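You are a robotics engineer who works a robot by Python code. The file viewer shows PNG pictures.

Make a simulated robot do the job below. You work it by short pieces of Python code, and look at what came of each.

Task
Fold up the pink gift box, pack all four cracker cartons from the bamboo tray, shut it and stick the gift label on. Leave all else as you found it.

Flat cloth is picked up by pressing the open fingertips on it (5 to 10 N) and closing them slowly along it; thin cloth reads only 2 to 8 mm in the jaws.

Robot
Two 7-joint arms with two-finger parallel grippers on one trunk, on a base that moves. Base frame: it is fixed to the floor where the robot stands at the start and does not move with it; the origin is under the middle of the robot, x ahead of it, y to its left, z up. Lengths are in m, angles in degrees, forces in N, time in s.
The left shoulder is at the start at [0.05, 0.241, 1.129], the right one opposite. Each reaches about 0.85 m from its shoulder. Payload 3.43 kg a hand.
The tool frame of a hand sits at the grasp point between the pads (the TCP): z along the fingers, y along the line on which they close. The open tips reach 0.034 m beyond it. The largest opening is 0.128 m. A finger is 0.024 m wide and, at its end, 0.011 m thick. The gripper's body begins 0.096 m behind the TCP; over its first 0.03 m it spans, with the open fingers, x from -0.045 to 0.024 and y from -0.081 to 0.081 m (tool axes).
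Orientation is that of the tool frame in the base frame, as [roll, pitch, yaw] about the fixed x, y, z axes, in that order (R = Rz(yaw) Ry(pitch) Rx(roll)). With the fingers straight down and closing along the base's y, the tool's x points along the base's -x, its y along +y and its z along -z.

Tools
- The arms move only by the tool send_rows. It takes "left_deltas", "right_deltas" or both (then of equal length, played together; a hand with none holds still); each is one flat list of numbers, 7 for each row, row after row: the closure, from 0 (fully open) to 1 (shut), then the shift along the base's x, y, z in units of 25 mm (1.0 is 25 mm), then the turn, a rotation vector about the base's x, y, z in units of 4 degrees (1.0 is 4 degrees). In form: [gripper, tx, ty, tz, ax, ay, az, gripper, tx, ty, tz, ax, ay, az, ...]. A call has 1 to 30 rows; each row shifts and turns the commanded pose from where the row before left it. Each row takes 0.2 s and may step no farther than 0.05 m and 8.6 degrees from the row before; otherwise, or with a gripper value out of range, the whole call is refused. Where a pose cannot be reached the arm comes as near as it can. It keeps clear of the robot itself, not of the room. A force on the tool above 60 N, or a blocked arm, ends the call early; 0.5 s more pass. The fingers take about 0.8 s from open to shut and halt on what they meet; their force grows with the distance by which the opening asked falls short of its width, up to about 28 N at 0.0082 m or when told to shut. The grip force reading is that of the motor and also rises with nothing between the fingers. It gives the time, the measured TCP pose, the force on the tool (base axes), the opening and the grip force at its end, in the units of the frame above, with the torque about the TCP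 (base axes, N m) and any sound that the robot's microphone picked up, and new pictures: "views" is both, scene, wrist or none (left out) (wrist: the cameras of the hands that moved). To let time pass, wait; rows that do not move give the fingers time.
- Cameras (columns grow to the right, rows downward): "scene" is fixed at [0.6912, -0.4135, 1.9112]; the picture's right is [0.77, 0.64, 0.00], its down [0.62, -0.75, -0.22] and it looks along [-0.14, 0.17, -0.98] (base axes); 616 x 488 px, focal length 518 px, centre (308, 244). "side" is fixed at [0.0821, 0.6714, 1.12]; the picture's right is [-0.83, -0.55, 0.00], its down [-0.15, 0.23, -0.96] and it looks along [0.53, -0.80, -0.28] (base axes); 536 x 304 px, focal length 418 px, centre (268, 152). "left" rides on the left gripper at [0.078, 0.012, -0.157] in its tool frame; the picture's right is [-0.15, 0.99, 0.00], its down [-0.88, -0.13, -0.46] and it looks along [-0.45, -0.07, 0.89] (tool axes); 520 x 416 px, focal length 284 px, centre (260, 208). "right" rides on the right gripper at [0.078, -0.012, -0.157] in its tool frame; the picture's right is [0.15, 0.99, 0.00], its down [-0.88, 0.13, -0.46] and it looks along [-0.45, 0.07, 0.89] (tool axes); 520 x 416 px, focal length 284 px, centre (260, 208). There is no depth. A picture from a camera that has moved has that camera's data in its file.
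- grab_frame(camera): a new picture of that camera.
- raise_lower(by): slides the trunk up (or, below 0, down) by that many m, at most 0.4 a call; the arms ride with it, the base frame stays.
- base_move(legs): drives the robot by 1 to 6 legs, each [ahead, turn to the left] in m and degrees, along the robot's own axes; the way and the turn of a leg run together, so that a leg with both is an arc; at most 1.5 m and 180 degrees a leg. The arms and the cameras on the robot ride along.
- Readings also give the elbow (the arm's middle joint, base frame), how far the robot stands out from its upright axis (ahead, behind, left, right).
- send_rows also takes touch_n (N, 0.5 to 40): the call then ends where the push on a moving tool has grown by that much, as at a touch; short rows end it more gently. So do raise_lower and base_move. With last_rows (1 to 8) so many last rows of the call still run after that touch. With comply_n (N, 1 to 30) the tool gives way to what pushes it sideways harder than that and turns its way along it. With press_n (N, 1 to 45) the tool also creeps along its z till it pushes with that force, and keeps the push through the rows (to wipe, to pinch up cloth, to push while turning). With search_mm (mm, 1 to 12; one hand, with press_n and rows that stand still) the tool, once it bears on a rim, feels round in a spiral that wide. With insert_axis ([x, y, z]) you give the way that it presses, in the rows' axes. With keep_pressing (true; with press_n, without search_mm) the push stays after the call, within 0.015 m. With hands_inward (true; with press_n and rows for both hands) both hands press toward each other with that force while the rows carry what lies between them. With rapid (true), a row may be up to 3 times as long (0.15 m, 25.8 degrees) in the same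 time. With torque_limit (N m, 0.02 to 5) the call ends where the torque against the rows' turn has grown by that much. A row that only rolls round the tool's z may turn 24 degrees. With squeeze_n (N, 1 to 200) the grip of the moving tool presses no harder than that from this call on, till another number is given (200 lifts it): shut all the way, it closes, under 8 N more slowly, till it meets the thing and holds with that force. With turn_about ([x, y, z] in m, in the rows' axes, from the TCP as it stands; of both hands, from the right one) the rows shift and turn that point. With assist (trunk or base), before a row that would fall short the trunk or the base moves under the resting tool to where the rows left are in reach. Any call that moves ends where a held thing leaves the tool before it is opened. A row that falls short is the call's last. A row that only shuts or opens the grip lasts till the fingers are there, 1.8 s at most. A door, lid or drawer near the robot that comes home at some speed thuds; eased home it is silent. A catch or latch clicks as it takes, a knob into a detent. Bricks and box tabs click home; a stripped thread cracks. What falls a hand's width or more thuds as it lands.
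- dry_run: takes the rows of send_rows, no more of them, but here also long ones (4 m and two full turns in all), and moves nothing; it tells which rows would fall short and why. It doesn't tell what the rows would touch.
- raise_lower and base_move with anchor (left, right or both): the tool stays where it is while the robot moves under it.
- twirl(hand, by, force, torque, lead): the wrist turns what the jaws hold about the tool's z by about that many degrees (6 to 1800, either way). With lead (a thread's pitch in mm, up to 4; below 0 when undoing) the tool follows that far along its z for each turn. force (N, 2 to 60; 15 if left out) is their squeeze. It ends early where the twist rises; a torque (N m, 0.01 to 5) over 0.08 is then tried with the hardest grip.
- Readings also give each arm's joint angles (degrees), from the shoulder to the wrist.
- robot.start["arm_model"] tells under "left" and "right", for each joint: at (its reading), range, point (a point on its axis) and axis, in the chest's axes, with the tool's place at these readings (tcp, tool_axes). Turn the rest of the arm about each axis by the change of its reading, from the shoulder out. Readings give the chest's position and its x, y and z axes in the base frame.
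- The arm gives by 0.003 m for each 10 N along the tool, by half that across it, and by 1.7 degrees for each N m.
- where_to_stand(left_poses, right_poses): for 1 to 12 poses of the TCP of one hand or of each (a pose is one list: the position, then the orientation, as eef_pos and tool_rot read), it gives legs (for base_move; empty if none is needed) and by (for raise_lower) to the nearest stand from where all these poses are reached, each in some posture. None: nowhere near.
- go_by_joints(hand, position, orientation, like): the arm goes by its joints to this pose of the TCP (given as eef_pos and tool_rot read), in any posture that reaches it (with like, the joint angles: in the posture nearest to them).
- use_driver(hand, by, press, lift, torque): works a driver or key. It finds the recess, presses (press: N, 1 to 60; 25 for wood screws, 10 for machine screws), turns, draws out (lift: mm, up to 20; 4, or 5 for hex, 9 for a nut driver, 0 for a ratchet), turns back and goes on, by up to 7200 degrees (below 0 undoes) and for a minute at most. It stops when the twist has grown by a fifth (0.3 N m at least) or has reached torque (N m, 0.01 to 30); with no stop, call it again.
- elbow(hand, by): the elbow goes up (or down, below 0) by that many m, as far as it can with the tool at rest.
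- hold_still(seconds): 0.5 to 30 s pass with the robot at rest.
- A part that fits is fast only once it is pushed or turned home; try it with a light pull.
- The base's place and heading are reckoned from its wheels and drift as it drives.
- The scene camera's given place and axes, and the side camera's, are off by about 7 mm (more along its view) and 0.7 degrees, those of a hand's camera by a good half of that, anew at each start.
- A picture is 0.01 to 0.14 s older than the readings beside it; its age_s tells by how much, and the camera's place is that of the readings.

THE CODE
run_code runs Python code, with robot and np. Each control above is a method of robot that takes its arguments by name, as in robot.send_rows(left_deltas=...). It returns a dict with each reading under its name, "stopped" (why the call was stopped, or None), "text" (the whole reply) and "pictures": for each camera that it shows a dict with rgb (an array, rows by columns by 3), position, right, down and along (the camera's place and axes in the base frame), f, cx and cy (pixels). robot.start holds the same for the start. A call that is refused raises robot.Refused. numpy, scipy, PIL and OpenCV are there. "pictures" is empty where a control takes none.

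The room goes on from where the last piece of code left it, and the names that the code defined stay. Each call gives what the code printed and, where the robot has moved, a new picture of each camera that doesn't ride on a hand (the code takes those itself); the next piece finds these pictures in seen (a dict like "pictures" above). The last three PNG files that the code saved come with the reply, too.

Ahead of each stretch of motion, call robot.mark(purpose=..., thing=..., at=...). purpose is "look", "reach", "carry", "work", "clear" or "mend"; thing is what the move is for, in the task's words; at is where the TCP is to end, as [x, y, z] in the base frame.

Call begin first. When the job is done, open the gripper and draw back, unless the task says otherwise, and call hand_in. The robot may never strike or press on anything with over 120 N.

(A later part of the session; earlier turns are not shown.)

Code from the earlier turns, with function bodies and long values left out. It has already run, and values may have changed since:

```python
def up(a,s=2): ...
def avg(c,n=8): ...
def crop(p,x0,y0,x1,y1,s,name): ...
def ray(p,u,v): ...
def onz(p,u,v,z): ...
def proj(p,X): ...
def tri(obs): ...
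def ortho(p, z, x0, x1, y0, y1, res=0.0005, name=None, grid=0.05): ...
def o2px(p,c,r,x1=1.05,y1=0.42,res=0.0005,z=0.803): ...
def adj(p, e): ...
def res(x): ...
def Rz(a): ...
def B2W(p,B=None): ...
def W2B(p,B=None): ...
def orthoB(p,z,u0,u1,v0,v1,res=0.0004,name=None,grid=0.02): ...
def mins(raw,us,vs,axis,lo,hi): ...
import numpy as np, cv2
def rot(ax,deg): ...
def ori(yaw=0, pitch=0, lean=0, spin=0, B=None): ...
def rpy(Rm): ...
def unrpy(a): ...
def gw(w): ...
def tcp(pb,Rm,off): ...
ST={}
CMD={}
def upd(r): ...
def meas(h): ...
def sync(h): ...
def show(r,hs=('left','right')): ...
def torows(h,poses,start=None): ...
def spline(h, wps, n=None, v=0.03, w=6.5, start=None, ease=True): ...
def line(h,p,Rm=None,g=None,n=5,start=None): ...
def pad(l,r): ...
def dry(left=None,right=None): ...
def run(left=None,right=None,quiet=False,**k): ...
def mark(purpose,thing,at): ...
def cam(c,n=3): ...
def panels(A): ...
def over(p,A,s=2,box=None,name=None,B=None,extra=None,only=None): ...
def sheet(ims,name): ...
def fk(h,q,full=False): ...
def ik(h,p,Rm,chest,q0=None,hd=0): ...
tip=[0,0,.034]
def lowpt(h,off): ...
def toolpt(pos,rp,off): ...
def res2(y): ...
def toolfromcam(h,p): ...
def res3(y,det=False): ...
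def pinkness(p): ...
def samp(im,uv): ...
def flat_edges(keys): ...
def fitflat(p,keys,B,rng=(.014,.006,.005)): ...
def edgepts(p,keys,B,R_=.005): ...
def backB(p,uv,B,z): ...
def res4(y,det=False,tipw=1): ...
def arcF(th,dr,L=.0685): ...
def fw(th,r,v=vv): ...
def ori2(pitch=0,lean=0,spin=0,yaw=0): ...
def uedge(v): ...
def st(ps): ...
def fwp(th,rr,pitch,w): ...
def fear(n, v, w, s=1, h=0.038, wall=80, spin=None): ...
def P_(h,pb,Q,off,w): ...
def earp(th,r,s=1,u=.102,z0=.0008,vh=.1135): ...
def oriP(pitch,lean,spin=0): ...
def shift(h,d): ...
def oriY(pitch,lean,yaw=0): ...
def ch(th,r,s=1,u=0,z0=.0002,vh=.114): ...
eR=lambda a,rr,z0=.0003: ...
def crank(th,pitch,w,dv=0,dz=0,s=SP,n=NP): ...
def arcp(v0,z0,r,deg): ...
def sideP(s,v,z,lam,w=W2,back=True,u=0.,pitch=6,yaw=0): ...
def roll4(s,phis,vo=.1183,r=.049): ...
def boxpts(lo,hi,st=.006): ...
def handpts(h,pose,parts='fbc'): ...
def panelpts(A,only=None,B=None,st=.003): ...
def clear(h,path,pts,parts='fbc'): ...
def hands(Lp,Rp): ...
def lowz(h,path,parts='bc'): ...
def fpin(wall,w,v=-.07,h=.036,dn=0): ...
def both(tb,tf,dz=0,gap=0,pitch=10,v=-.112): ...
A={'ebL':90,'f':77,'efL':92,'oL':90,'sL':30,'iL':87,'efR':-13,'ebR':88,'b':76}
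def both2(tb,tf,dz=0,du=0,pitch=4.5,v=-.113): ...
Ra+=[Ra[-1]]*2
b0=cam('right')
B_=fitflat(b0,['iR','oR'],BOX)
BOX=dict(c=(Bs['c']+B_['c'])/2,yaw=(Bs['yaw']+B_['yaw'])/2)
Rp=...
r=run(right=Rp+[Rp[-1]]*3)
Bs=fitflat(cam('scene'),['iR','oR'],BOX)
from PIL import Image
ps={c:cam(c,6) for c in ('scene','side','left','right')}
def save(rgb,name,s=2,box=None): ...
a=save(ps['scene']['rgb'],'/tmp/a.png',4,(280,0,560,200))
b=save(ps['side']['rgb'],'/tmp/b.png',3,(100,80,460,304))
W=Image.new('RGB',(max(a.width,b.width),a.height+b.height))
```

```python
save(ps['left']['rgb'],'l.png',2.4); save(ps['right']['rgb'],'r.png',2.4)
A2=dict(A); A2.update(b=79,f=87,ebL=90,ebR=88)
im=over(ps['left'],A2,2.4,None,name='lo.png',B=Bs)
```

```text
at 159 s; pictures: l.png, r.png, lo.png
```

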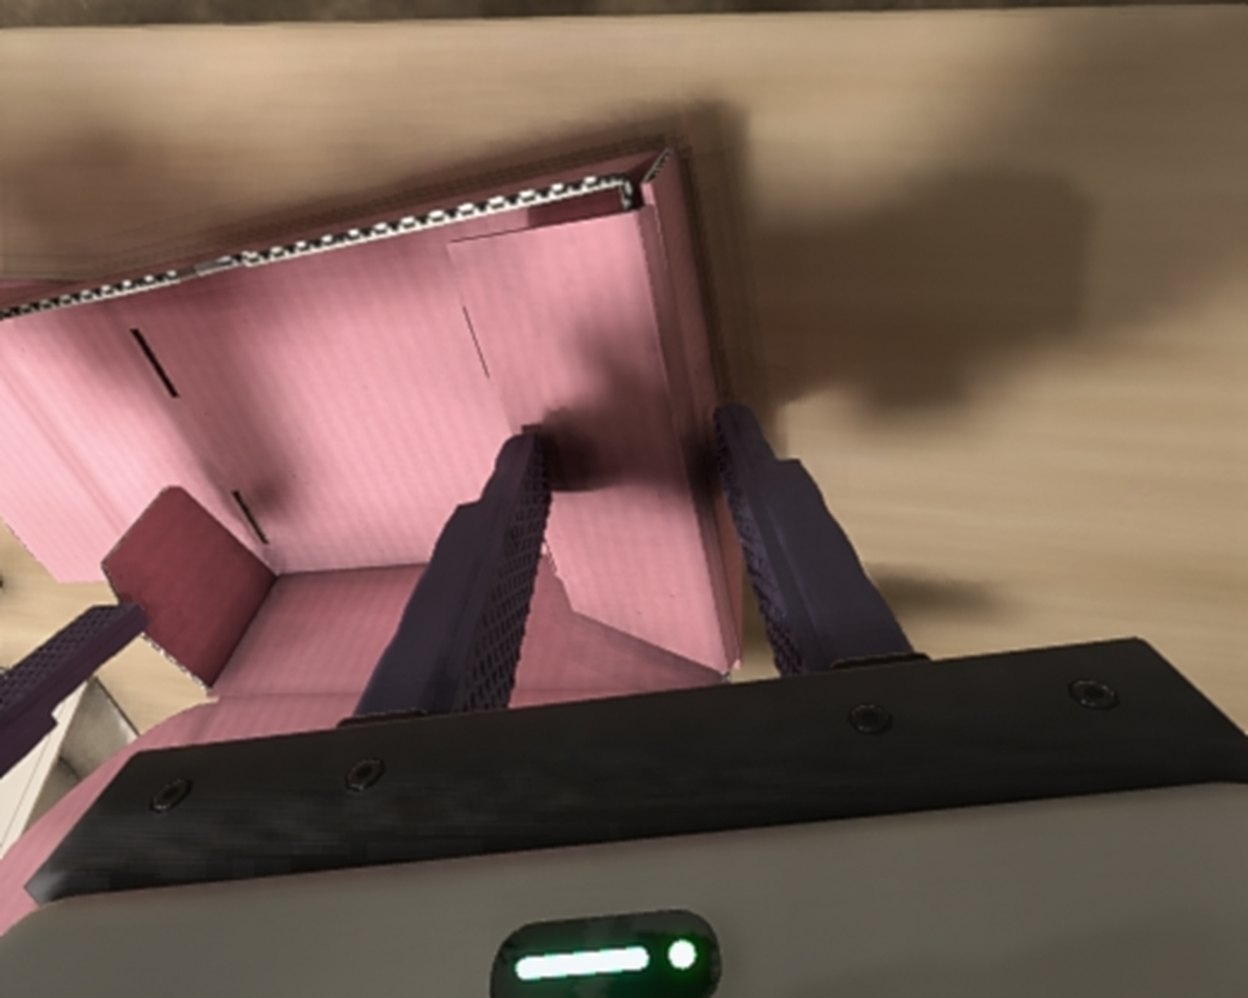

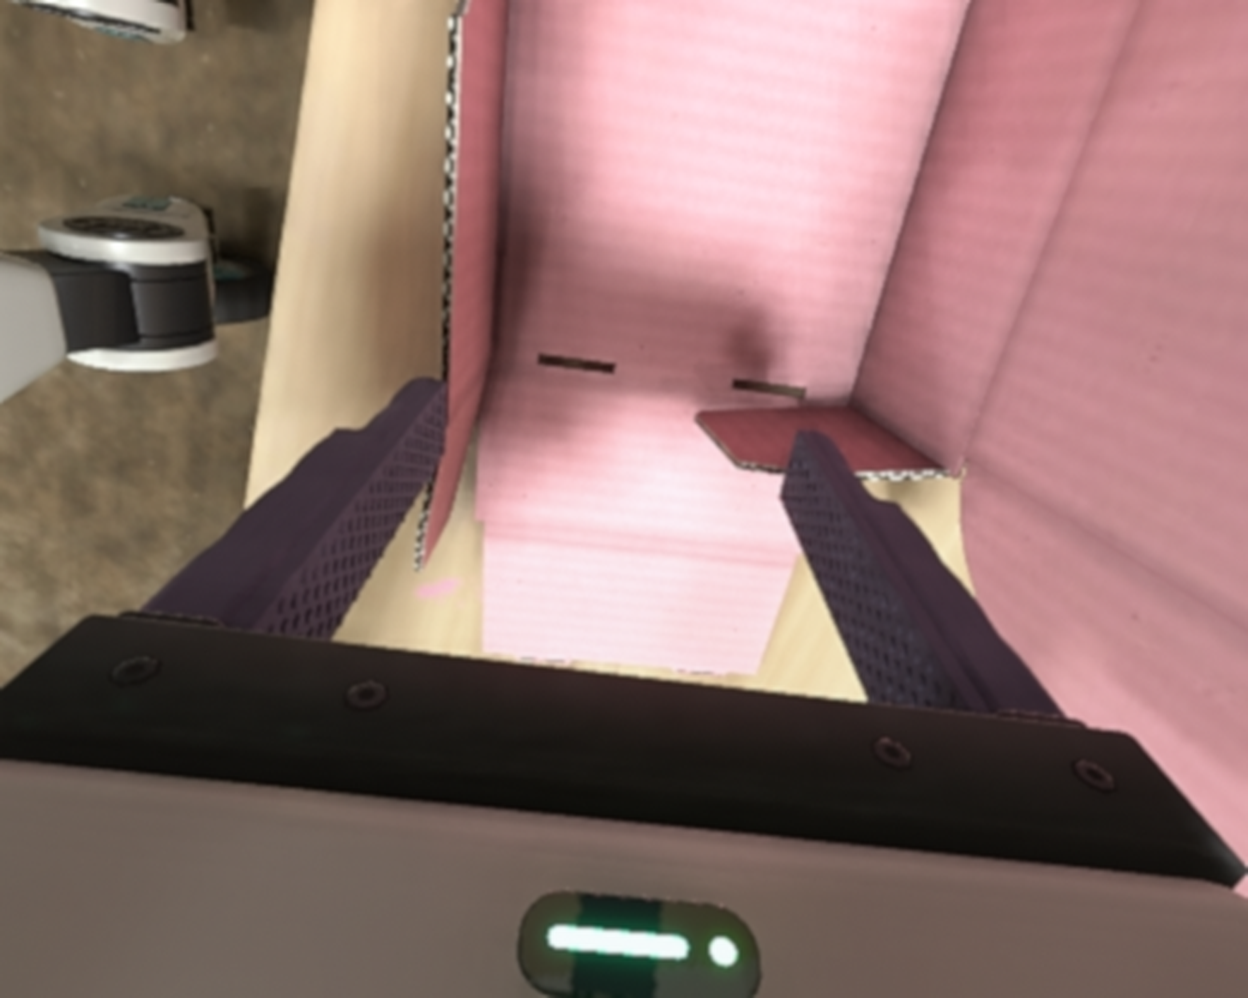

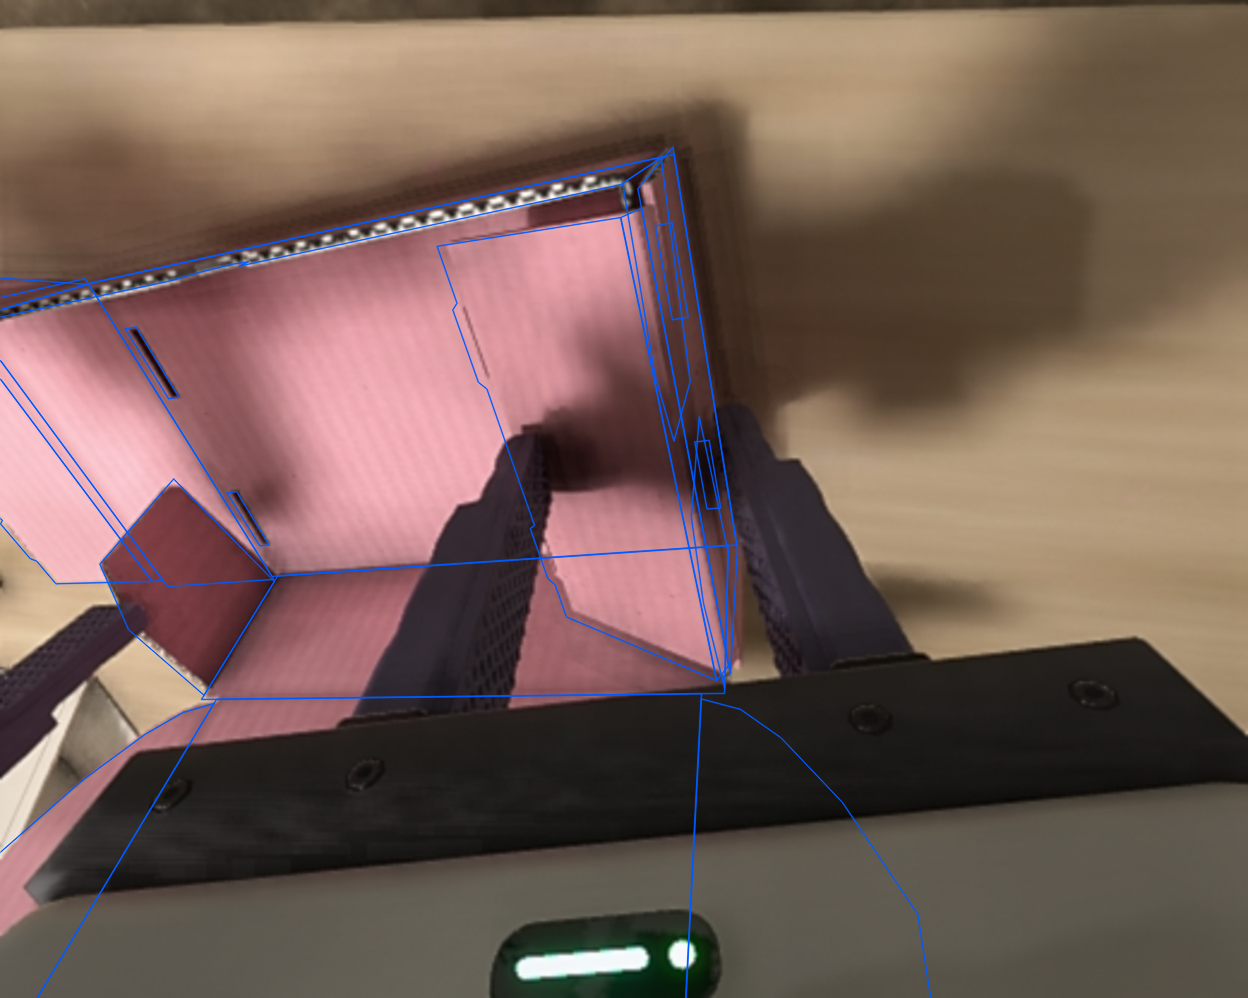

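```python
BOX['c']=Bs['c'].copy(); BOX['yaw']=Bs['yaw']
w0=ST['right_grip_width']
pn=lowpt('right',[0,-w0/2,.034])/1000; pf=lowpt('right',[0,w0/2,.034])/1000
print(pn*1000,pf*1000)
def hold2(w,zf,Fn,Ff):
    pit=np.degrees(np.arcsin((zf-pn[2])/w))
    tq=Fn*.055-Ff*.056
    Qa=ori2(pitch=pit,spin=-90); p=tcp(pn,Qa,[0,-w/2,.034])
    return (p-np.array([0,0,.00054*(Fn+Ff)]),ori2(pitch=pit+1.7*tq,spin=-90),gw(w))
def peak(th):
    t=np.radians(th); return .074+.0635*np.cos(t)-.0455*np.sin(t),.001+.0635*np.sin(t)+.0455*np.cos(t)
w1=peak(79)[0]-.0035-pn[0]
s1=hold2(w1,.0745,8,0)
p1=line('right',s1[0],s1[1],s1[2],4)
p1=[(p,R,g) for (p,R,_),g in zip(p1,[x[2] for x in p1[1:]]+[s1[2]])]+[s1]
p2=[hold2(w1,peak(79)[1],7,3),hold2(w1,peak(79)[1],6,6)]
ths=[80.5,82,83.5,85,86.5,88,89,89,89]
for th,thn in zip(ths,ths[1:]+[89]):
    a=hold2(peak(th)[0]-.0035-pn[0],peak(th)[1],6,9)
    p2.append((a[0],a[1],gw(peak(thn)[0]-.0035-pn[0])))
for p in p1+p2: print(np.round(W2B(p[0])*1000,1),round(p[2],3))
print(np.round(W2B(CMD['right'][0])*1000,1),CMD['right'][2])
```

```text
[ -76.2287 -111.7506   67.3871] [  28.2461 -111.4714   72.4966]
[ -25.  -112.7   94.9] 0.145
[ -23.8 -112.4   96.8] 0.126
[ -22.6 -112.1   98.7] 0.108
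[ -21.4 -111.8  100.6] 0.108
[ -21.4 -111.8  100.6] 0.108
[ -20.6 -111.8   98.3] 0.108
[ -20.6 -111.8   97.2] 0.108
[ -21.2 -111.8   95.1] 0.137
[ -21.9 -111.8   94.7] 0.151
[ -22.5 -111.8   94.2] 0.165
[ -23.  -111.8   93.7] 0.178
[ -23.6 -111.8   93.2] 0.192
[ -24.1 -111.8   92.6] 0.2
[ -24.4 -111.8   92.2] 0.2
[ -24.4 -111.8   92.2] 0.2
[ -24.4 -111.8   92.2] 0.2
[ -26.2 -113.    93.1] 0.18132636518037903
at 159 s; pictures: none, as the robot has not moved
```

```python
mark('mend','pink gift box back wall',p2[-1][0])
r=run(right=p1+p2+[p2[-1]]*2)
w0=ST['right_grip_width']
print(lowpt('right',[0,-w0/2,.034]),lowpt('right',[0,w0/2,.034]),ST['right_wrist_torque'])
A2=dict(A); A2.update(b=88,f=88,ebL=90,ebR=88)
pl=cam('left',4); pr=cam('right',4)
over(pl,A2,2.4,None,name='lo.png'); over(pr,A2,2.4,None,name='ro.png');
```

```text
t 162.3 stopped None
  right tipB [ -24.1 -110.9   66.2] err [0.7 0.7 8. ] 0.7 F_B [-2.8 -1.9 14.7] T [-0.09, -0.12, 0.05] w 0.102 0.1 q [73.8, 12.3, -74.9, 77.5, -107.2, 97.7, -28.8]
  TEXT ["right joints allow a turn about the tool's z of: [210.0, -140.0]"]
[ -75.1069 -110.9983   66.9156] [  26.8831 -110.8552   65.4915] [-0.09, -0.12, 0.05]
at 162 s; pictures: scene, side, lo.png, ro.png
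```

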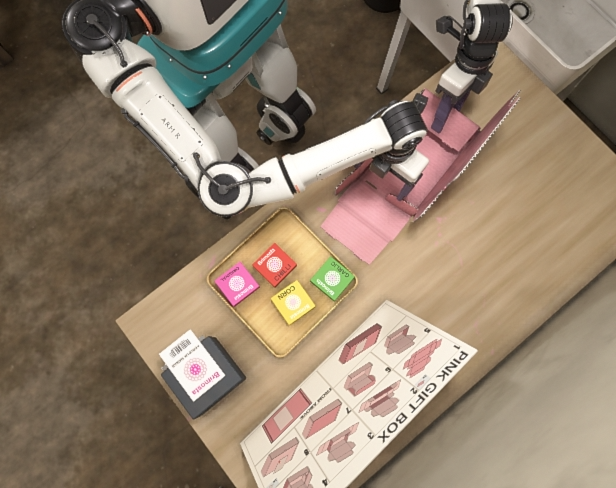

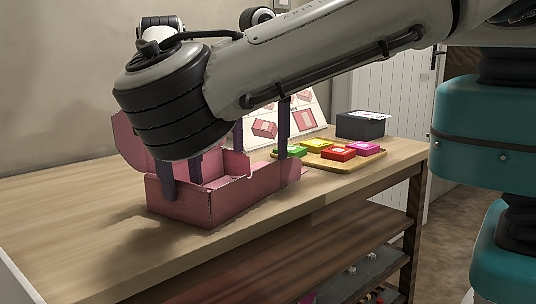

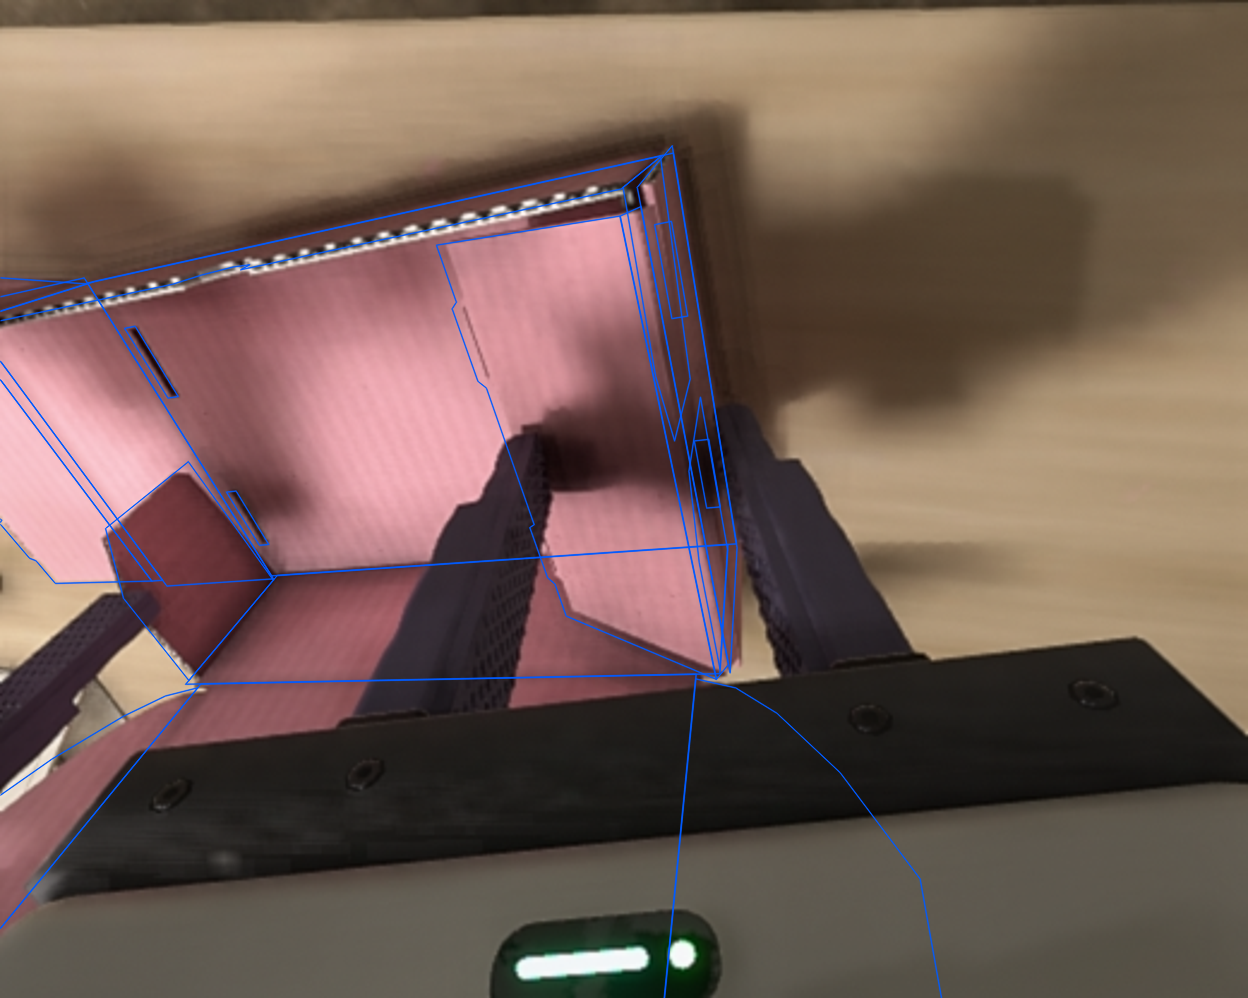

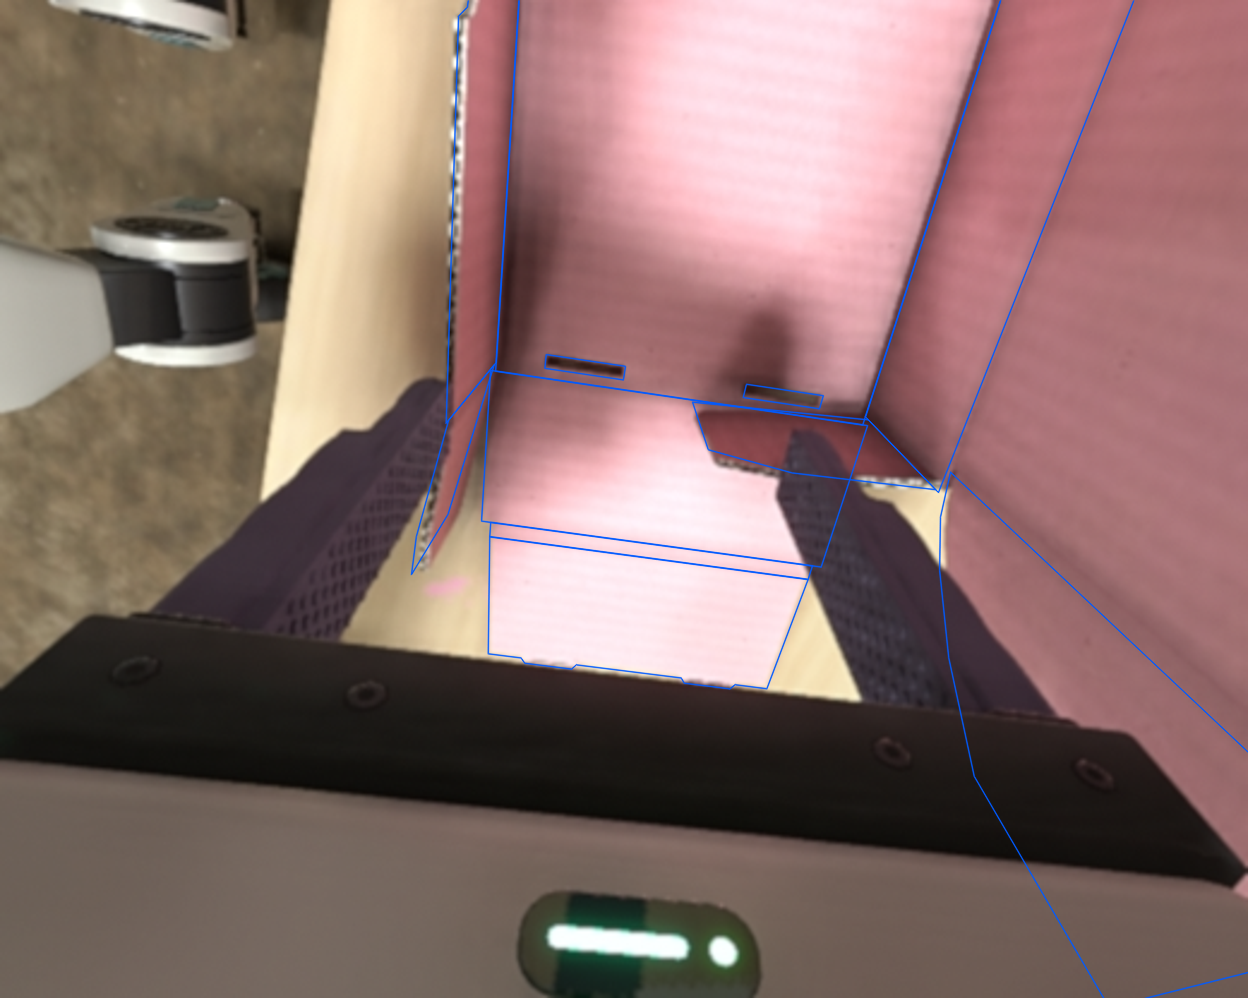

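```python
A.update(b=88,f=88,ebR=85)
wl=ST['left_grip_width']
print(lowpt('left',[0,-wl/2,.034]),lowpt('left',[0,wl/2,.034]))
wp=roll4(1,[(30,10.5),(38,9.5),(46,8),(54,7),(62,5.5)])
path=spline('left',wp,n=12)
for p in path:
    w=(1-p[2])*.128
    print(np.round(W2B(p[0]+p[1]@np.array([0,-w/2,.034]))*1000,1),np.round(W2B(p[0]+p[1]@np.array([0,w/2,.034]))*1000,1),round(w,4))
print(clear('left',path,panelpts(A,['l','b','t','dL'])))
print(dry(path,None)['text'][:300] if dry(path,None) else '')
```

```text
[-0.5501 68.723  52.6184] [  3.1237 120.6645  42.7398]
[-0.4 66.3 51.2] [  2.5 118.2  41.3] 0.0529
[-0.4 66.  49.1] [  1.9 118.1  39.3] 0.053
[-0.2 65.9 46.8] [  1.3 118.2  37.1] 0.0532
[-0.  66.6 44.2] [  1.  118.1  34.9] 0.0523
[-0.  68.6 41.2] [  0.9 118.2  32.7] 0.0503
[ 0.  70.8 38.3] [  0.8 118.3  30.8] 0.0481
[-0.  73.1 35.6] [  0.7 118.3  29.1] 0.0456
[-0.  75.6 33.2] [  0.6 118.2  27.4] 0.0431
[ 0.  78.1 31. ] [  0.5 118.3  25.9] 0.0405
[ 0.  80.6 29.1] [  0.5 118.3  24.7] 0.038
[ 0.  82.9 27.5] [  0.4 118.3  23.8] 0.0356
[-0.  84.9 26.3] [  0.3 118.3  23.1] 0.0335
[42, 43, 44, 44, 44, 44, 44, 44, 44, 44, 44, 44]
DRY every row is in reach
DRY every row is in reach
every row is in reach
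at 162 s; pictures: scene, side
```

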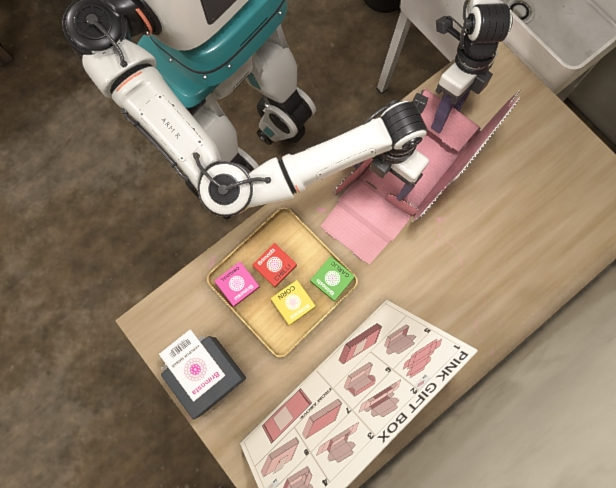

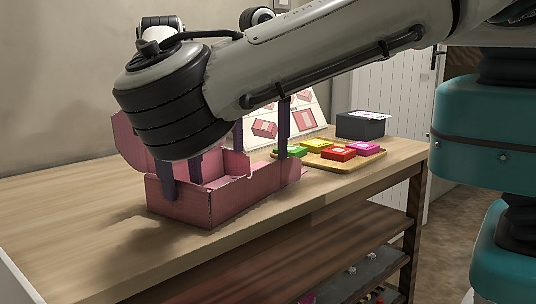

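```python
mark('work','pink gift box left side wall',path[-1][0])
r=run(left=path)
wl=ST['left_grip_width']
print(lowpt('left',[0,-wl/2,.034]),lowpt('left',[0,wl/2,.034]),ST['right_contact_force'])
A2=dict(A); A2.update(sL=65,iL=88)
pl=cam('left',4)
over(pl,A2,2.4,None,name='lo.png'); save(pl['rgb'],'l.png',5,(150,40,350,300));
```

```text
t 165.2 stopped None
  left tipB [  0.2 102.8  24.7] err [0.  1.1 0. ] 0.1 F_B [0.1 0.2 2.4] T [-0.01, -0.01, 0.03] w 0.0332 1.0 q [58.9, 36.8, -62.3, 91.7, -115.2, 89.9, -132.3]
  TEXT ["left joints allow a turn about the tool's z of: [40.0, -330.0]"]
[ 0.0606 86.2352 26.29  ] [  0.3424 119.2883  23.1827] [-2.1, -2.1, 13.6]
at 165 s; pictures: scene, side, lo.png, l.png
```

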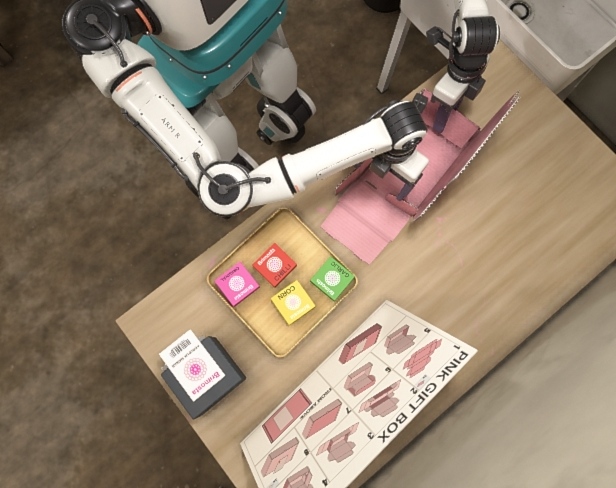

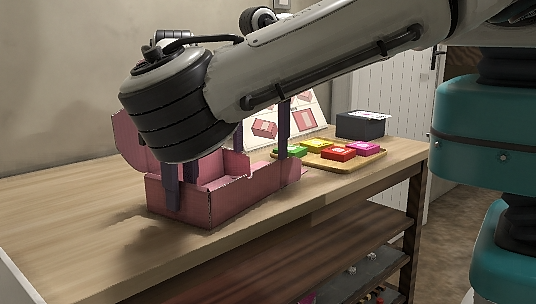

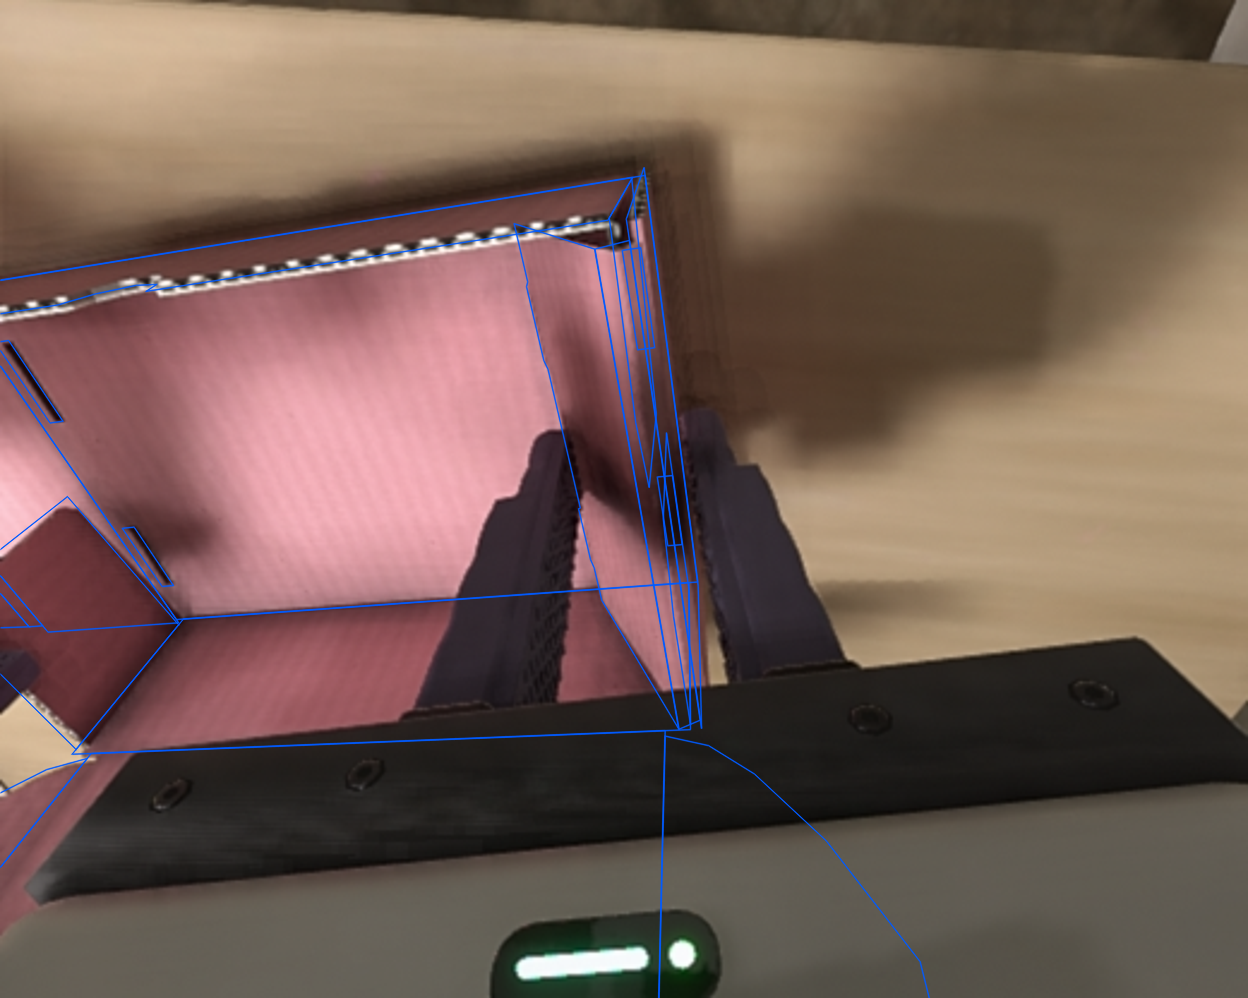

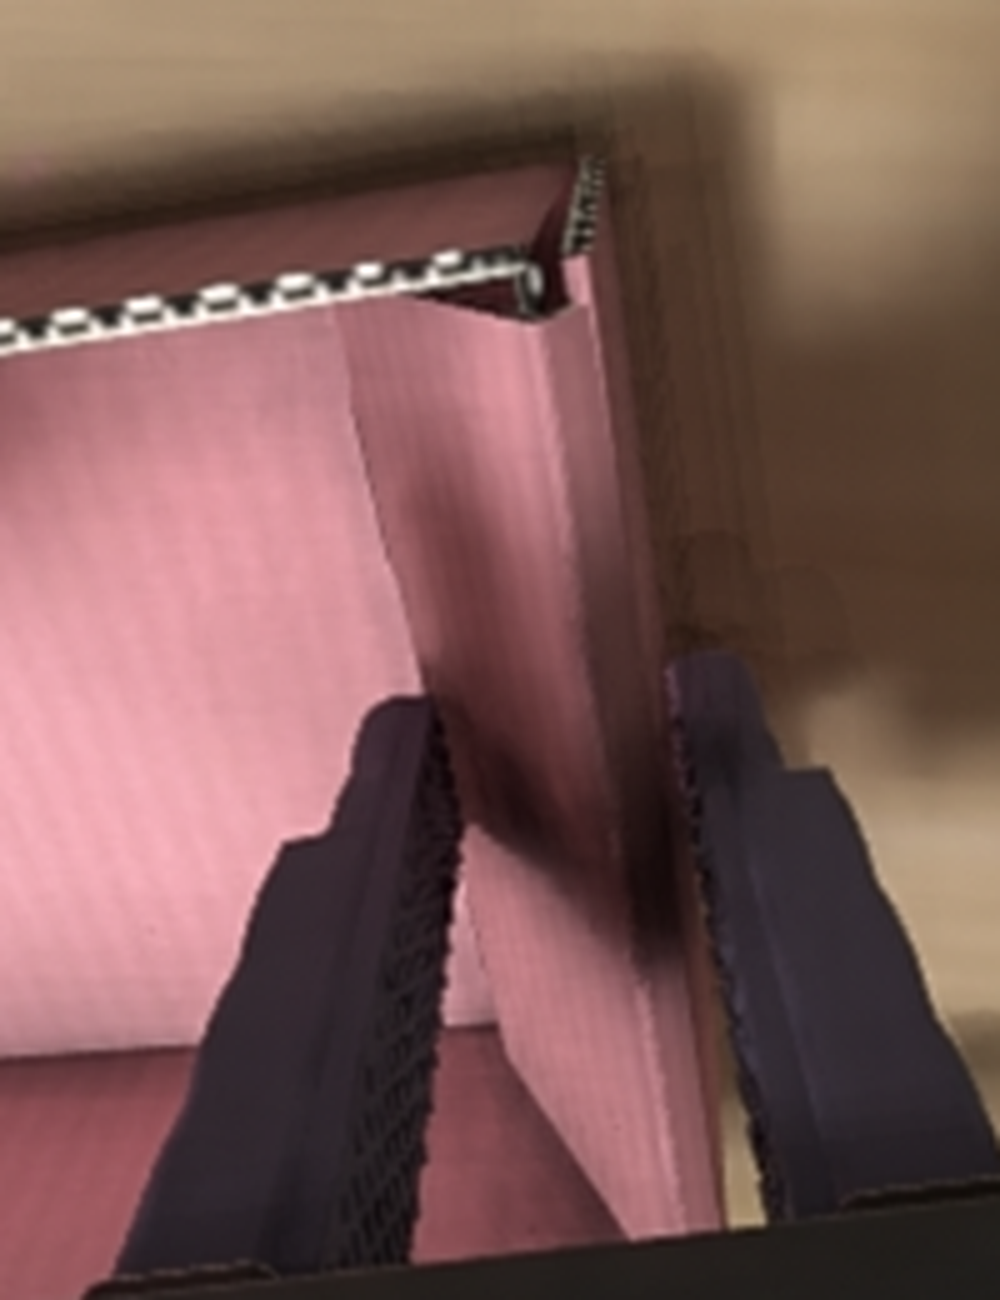

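```python
wp=roll4(1,[(70,4),(78,2.5),(85,1),(90,0)],vo=.118)
path=spline('left',wp,n=7)
Qf=oriY(6,0)
path+=[P_('left',[0,.1124,.020],Qf,tip,.006)]*2+[P_('left',[0,.1124,z],Qf,tip,.005) for z in (.019,.018,.017,.017)]
mark('work','pink gift box left side wall',path[-1][0])
r=run(left=path)
print(r['text'][:1500])
A2=dict(A); A2.update(sL=90,iL=90)
pl=cam('left',4)
over(pl,A2,2.4,None,name='lo.png'); save(pl['rgb'],'l.png',5,(150,40,350,300));
```

```text
t 168.2 stopped None
  left tipB [ -0.3 113.   17.9] err [-0.3  0.6  0.9] 0.1 F_B [-0.7  0.1  4.4] T [-0.08, -0.04, 0.0] w 0.0088 12.0 q [60.3, 35.4, -65.1, 91.1, -118.4, 92.8, -130.5]
  TEXT ["left joints allow a turn about the tool's z of: [40.0, -330.0]"]
t: 168.2
left_eef_pos: [0.5805, 0.1933, 0.8532]
left_tool_rot: [179.9, 6.0, -179.2]
left_contact_force: [-0.7, 0.1, 4.4]
left_wrist_torque: [-0.08, -0.04, 0.0]
left_grip_width: 0.0088
left_finger_force: 12.0
left_joint angles: [60.3, 35.4, -65.1, 91.1, -118.4, 92.8, -130.5]
left_elbow: [0.3475, 0.4059, 1.0617]
right_eef_pos: [0.564, -0.031, 0.9016]
right_tool_rot: [-179.1, -0.3, 91.1]
right_contact_force: [-1.5, -2.4, 13.8]
right_wrist_torque: [0.0, -0.02, 0.01]
right_grip_width: 0.1016
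right_finger_force: 0.1
right_joint angles: [73.8, 12.2, -74.8, 77.4, -107.2, 97.7, -28.9]
right_elbow: [0.4125, -0.2876, 1.1055]
left joints allow a turn about the tool's z of: [40.0, -330.0]
trunk travel left (down, up): [-0.357, 0.044]
robot x, y, heading: [0.0637, -0.0011, 0.3]
stands out: [0.568, 0.28, 0.478, 0.355]
chest position: [0.0634, -0.0006, 1.1851]
chest axes: [[1.0, 0.0024, 0.0018], [-0.0024, 1.0, 0.0003], [-0.0018, -0.0003, 1.0]]
at 168 s; pictures: scene, side, lo.png, l.png
```

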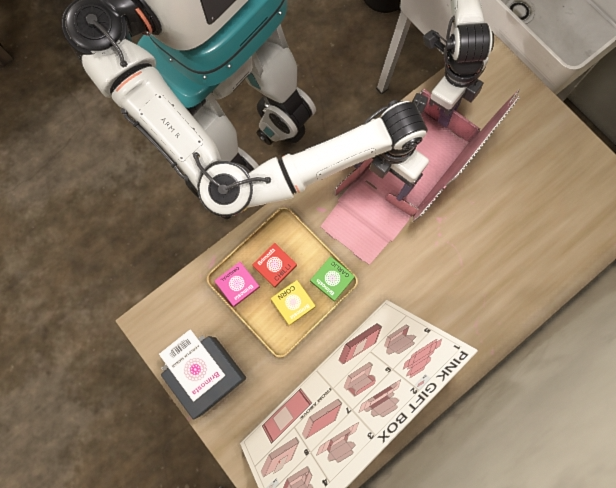

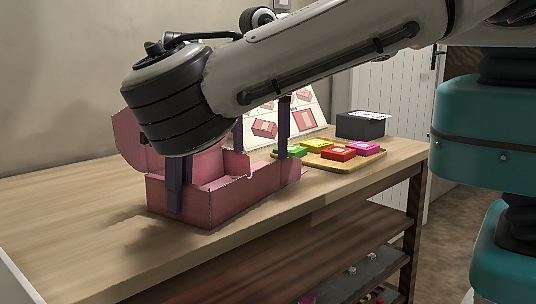

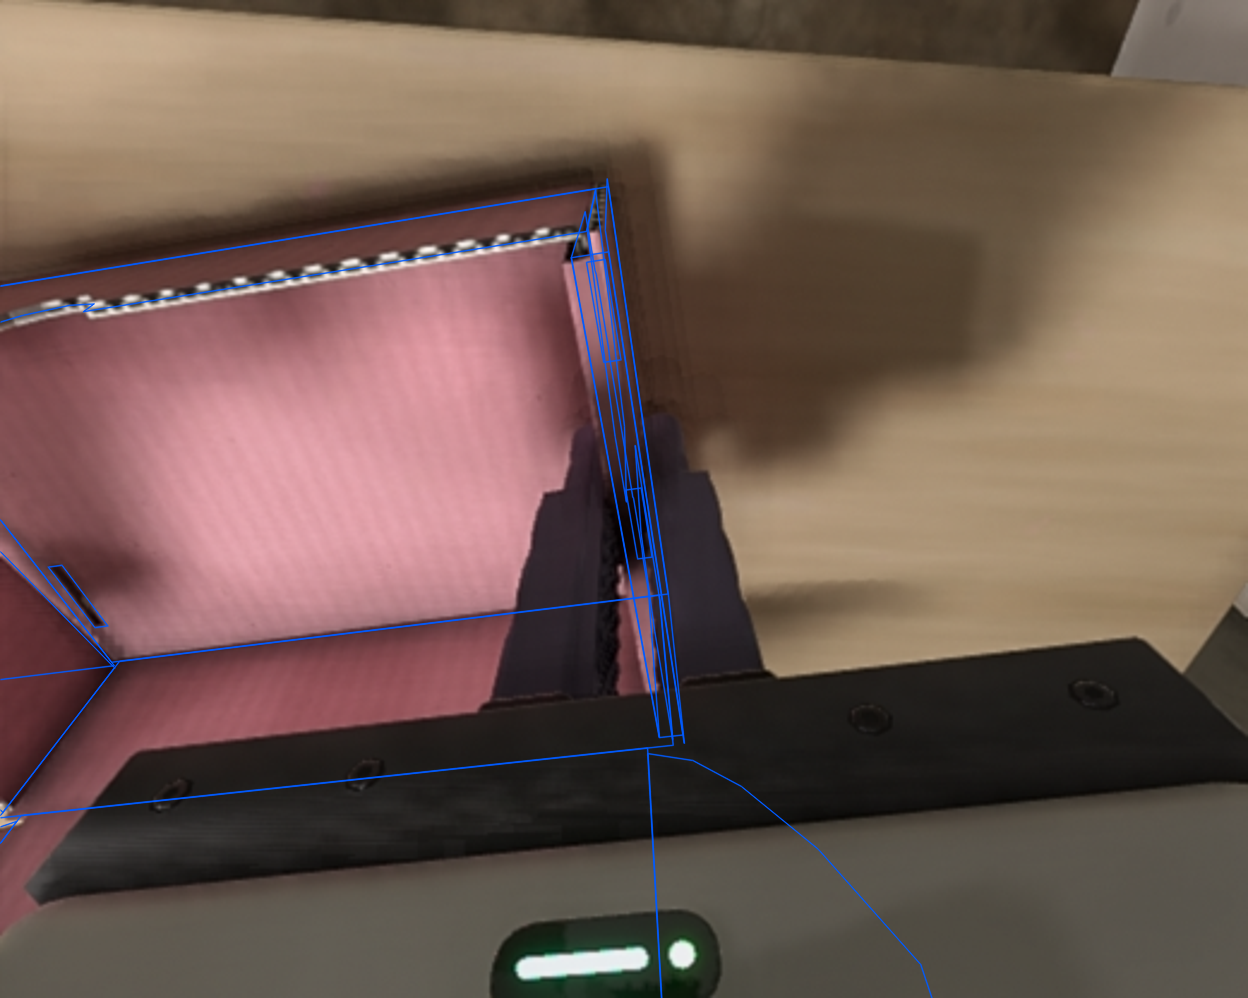

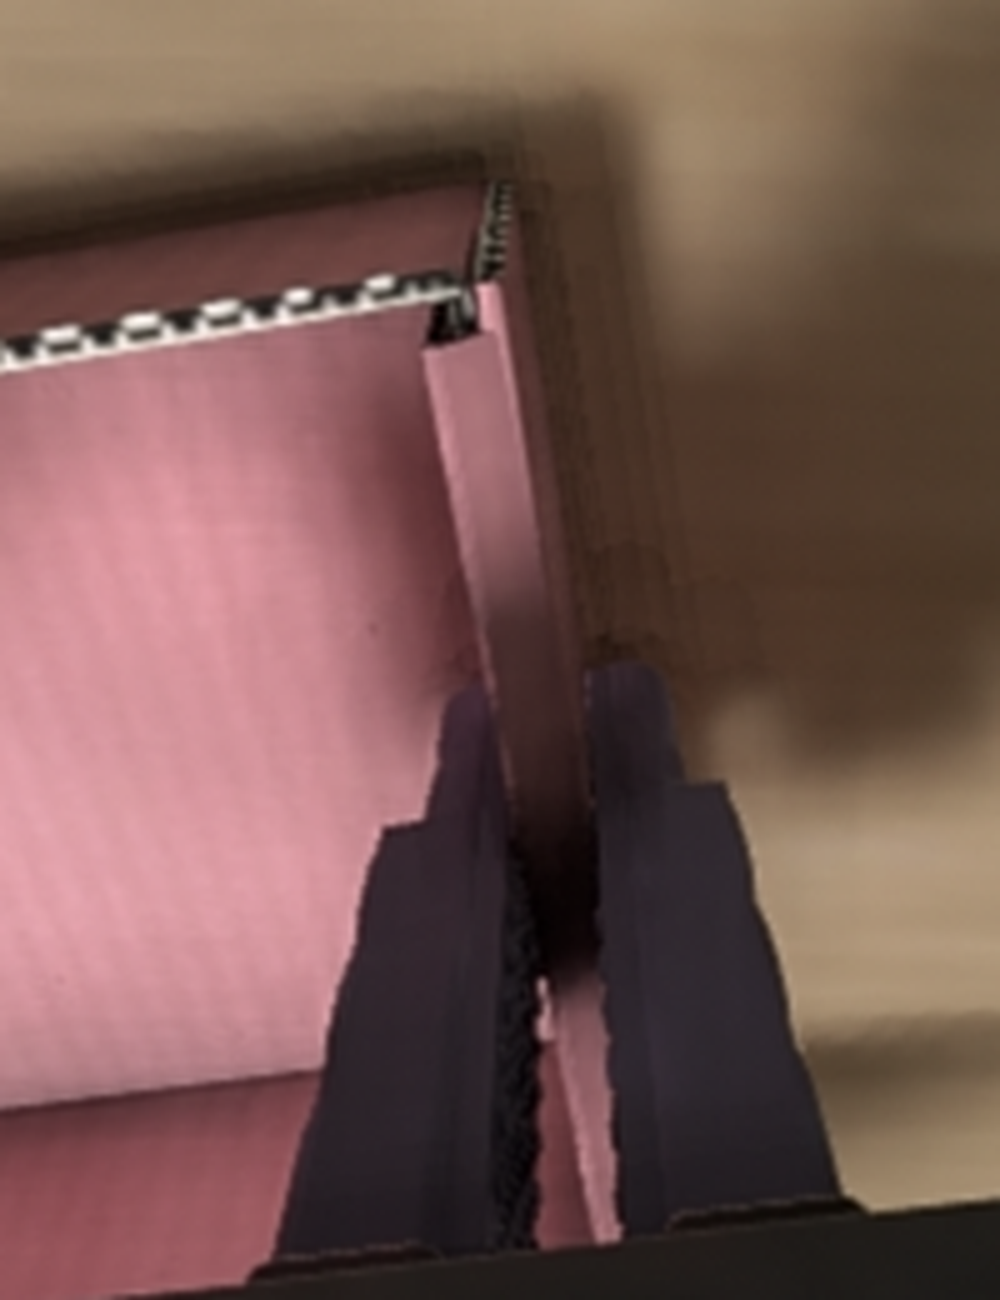

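```python
p=cam('scene',10)
a=over(p,A2,10,(400,70,510,170),name='/tmp/a.png'); 
save(p['rgb'],'s.png',10,(400,70,510,170))
p2_=cam('side',10)
save(p2_['rgb'],'d.png',8,(130,140,290,240))
over(p2_,A2,8,(130,140,290,240),name='do.png');
```

```text
at 168 s; pictures: s.png, d.png, do.png
```

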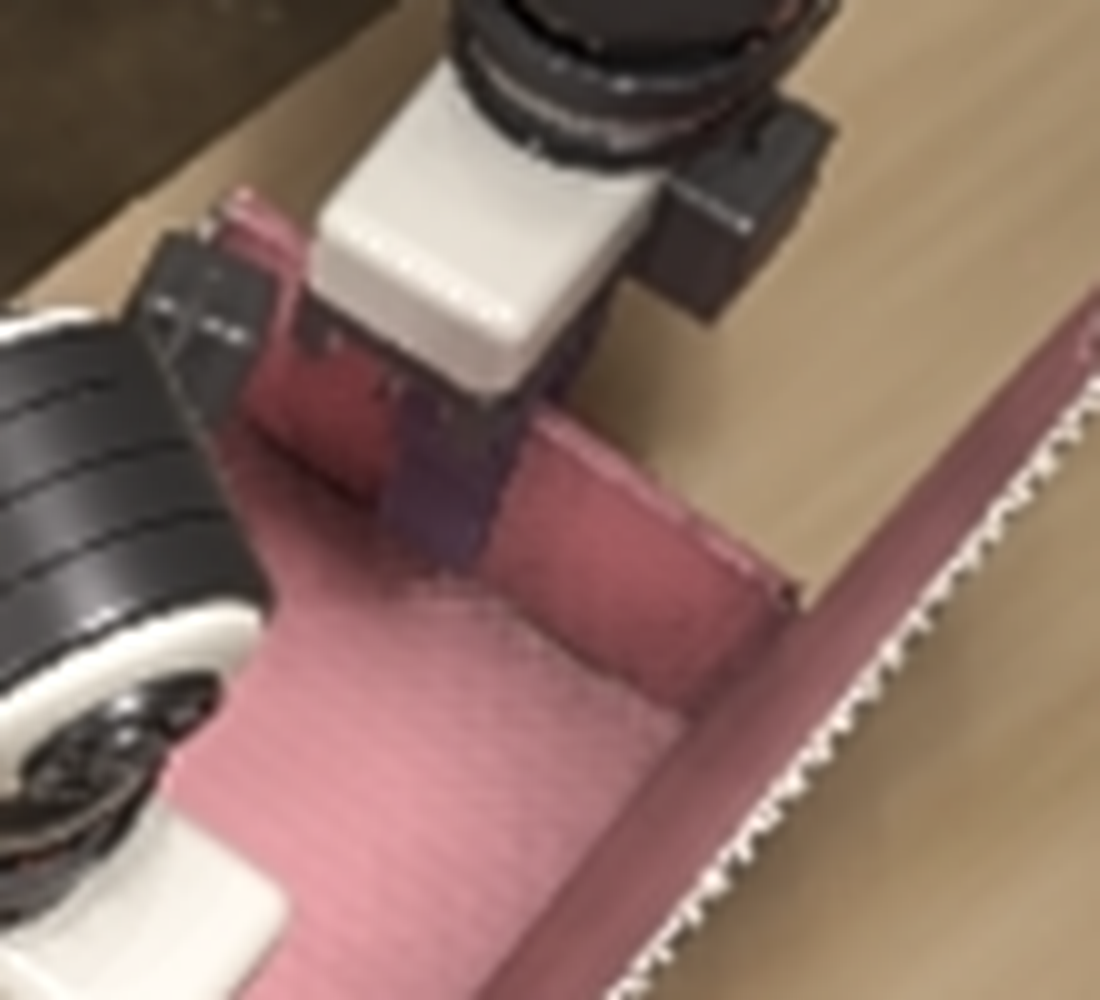

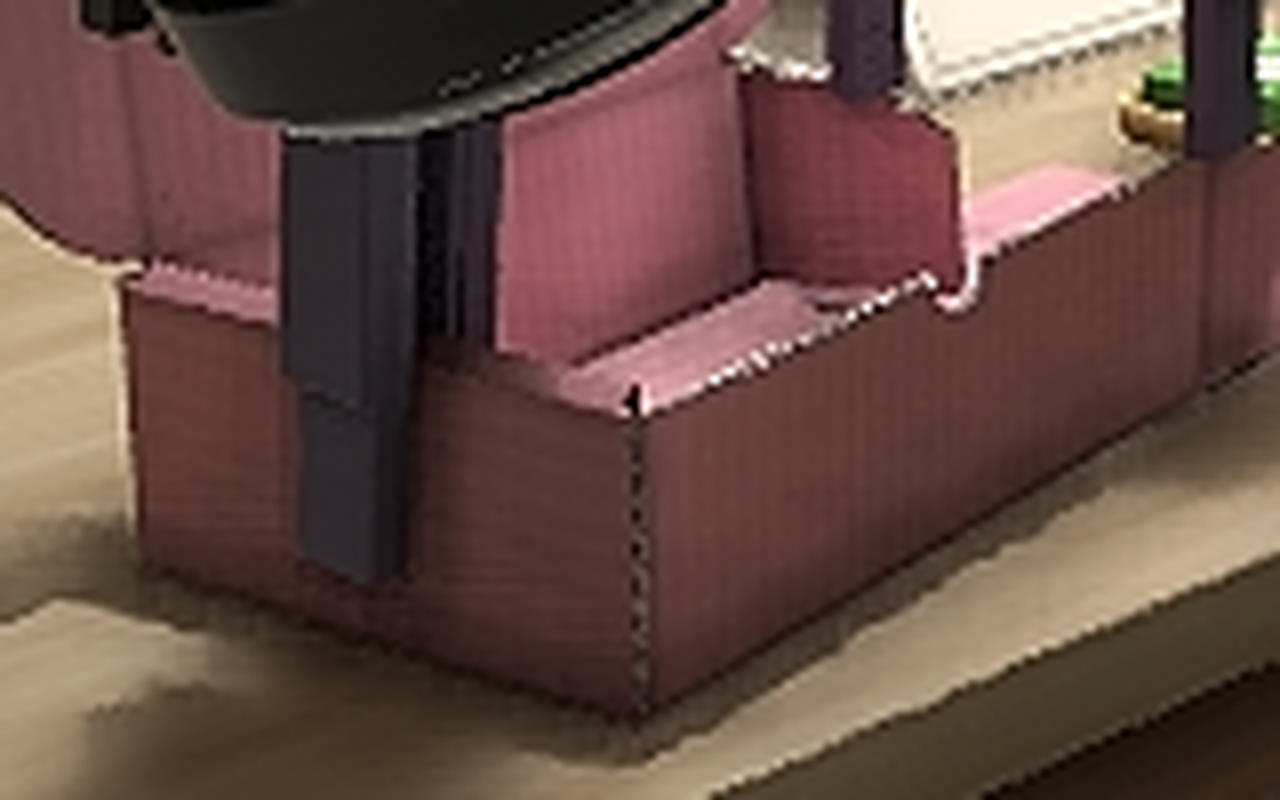

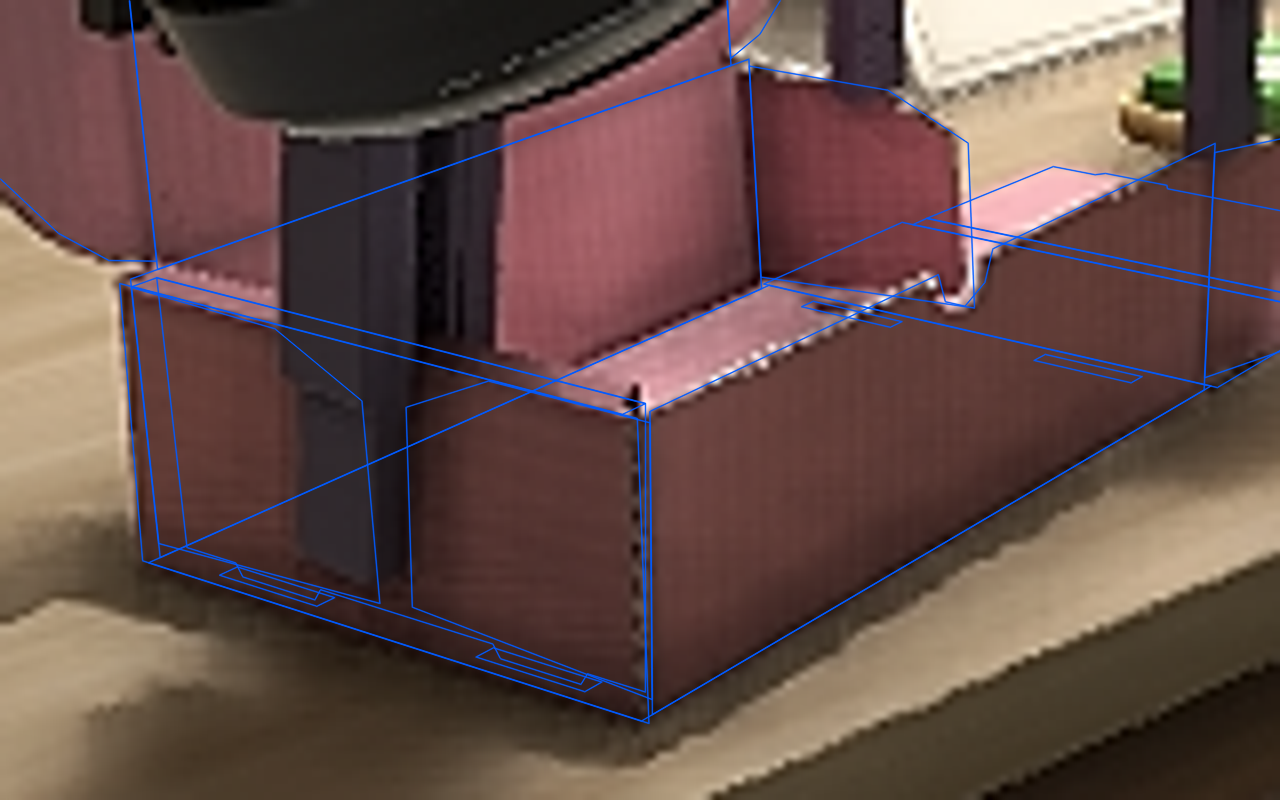

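```python
path=[P_('left',[0,.1124,z],Qf,tip,.005) for z in (.015,.013,.011,.009,.007,.005,.004,.004)]
r=run(left=path)
print([ (k,v) for k,v in r.items() if 'sound' in k or 'click' in str(v)[:3000] and k!='text'])
p2_=cam('side',10)
over(p2_,A2,8,(130,140,290,240),name='do.png');
pl=cam('left',4); save(pl['rgb'],'l.png',5,(150,40,350,300));
```

```text
t 169.9 stopped None
  left tipB [  1.2 113.6  13.1] err [1.  1.1 9.1] 0.3 F_B [-2.4  1.8 16.2] T [0.02, 0.03, 0.02] w 0.0089 13.0 q [59.9, 35.2, -65.5, 90.5, -119.1, 91.8, -130.6]
  TEXT ["left joints allow a turn about the tool's z of: [40.0, -330.0]"]
[]
at 170 s; pictures: scene, side, do.png, l.png
```

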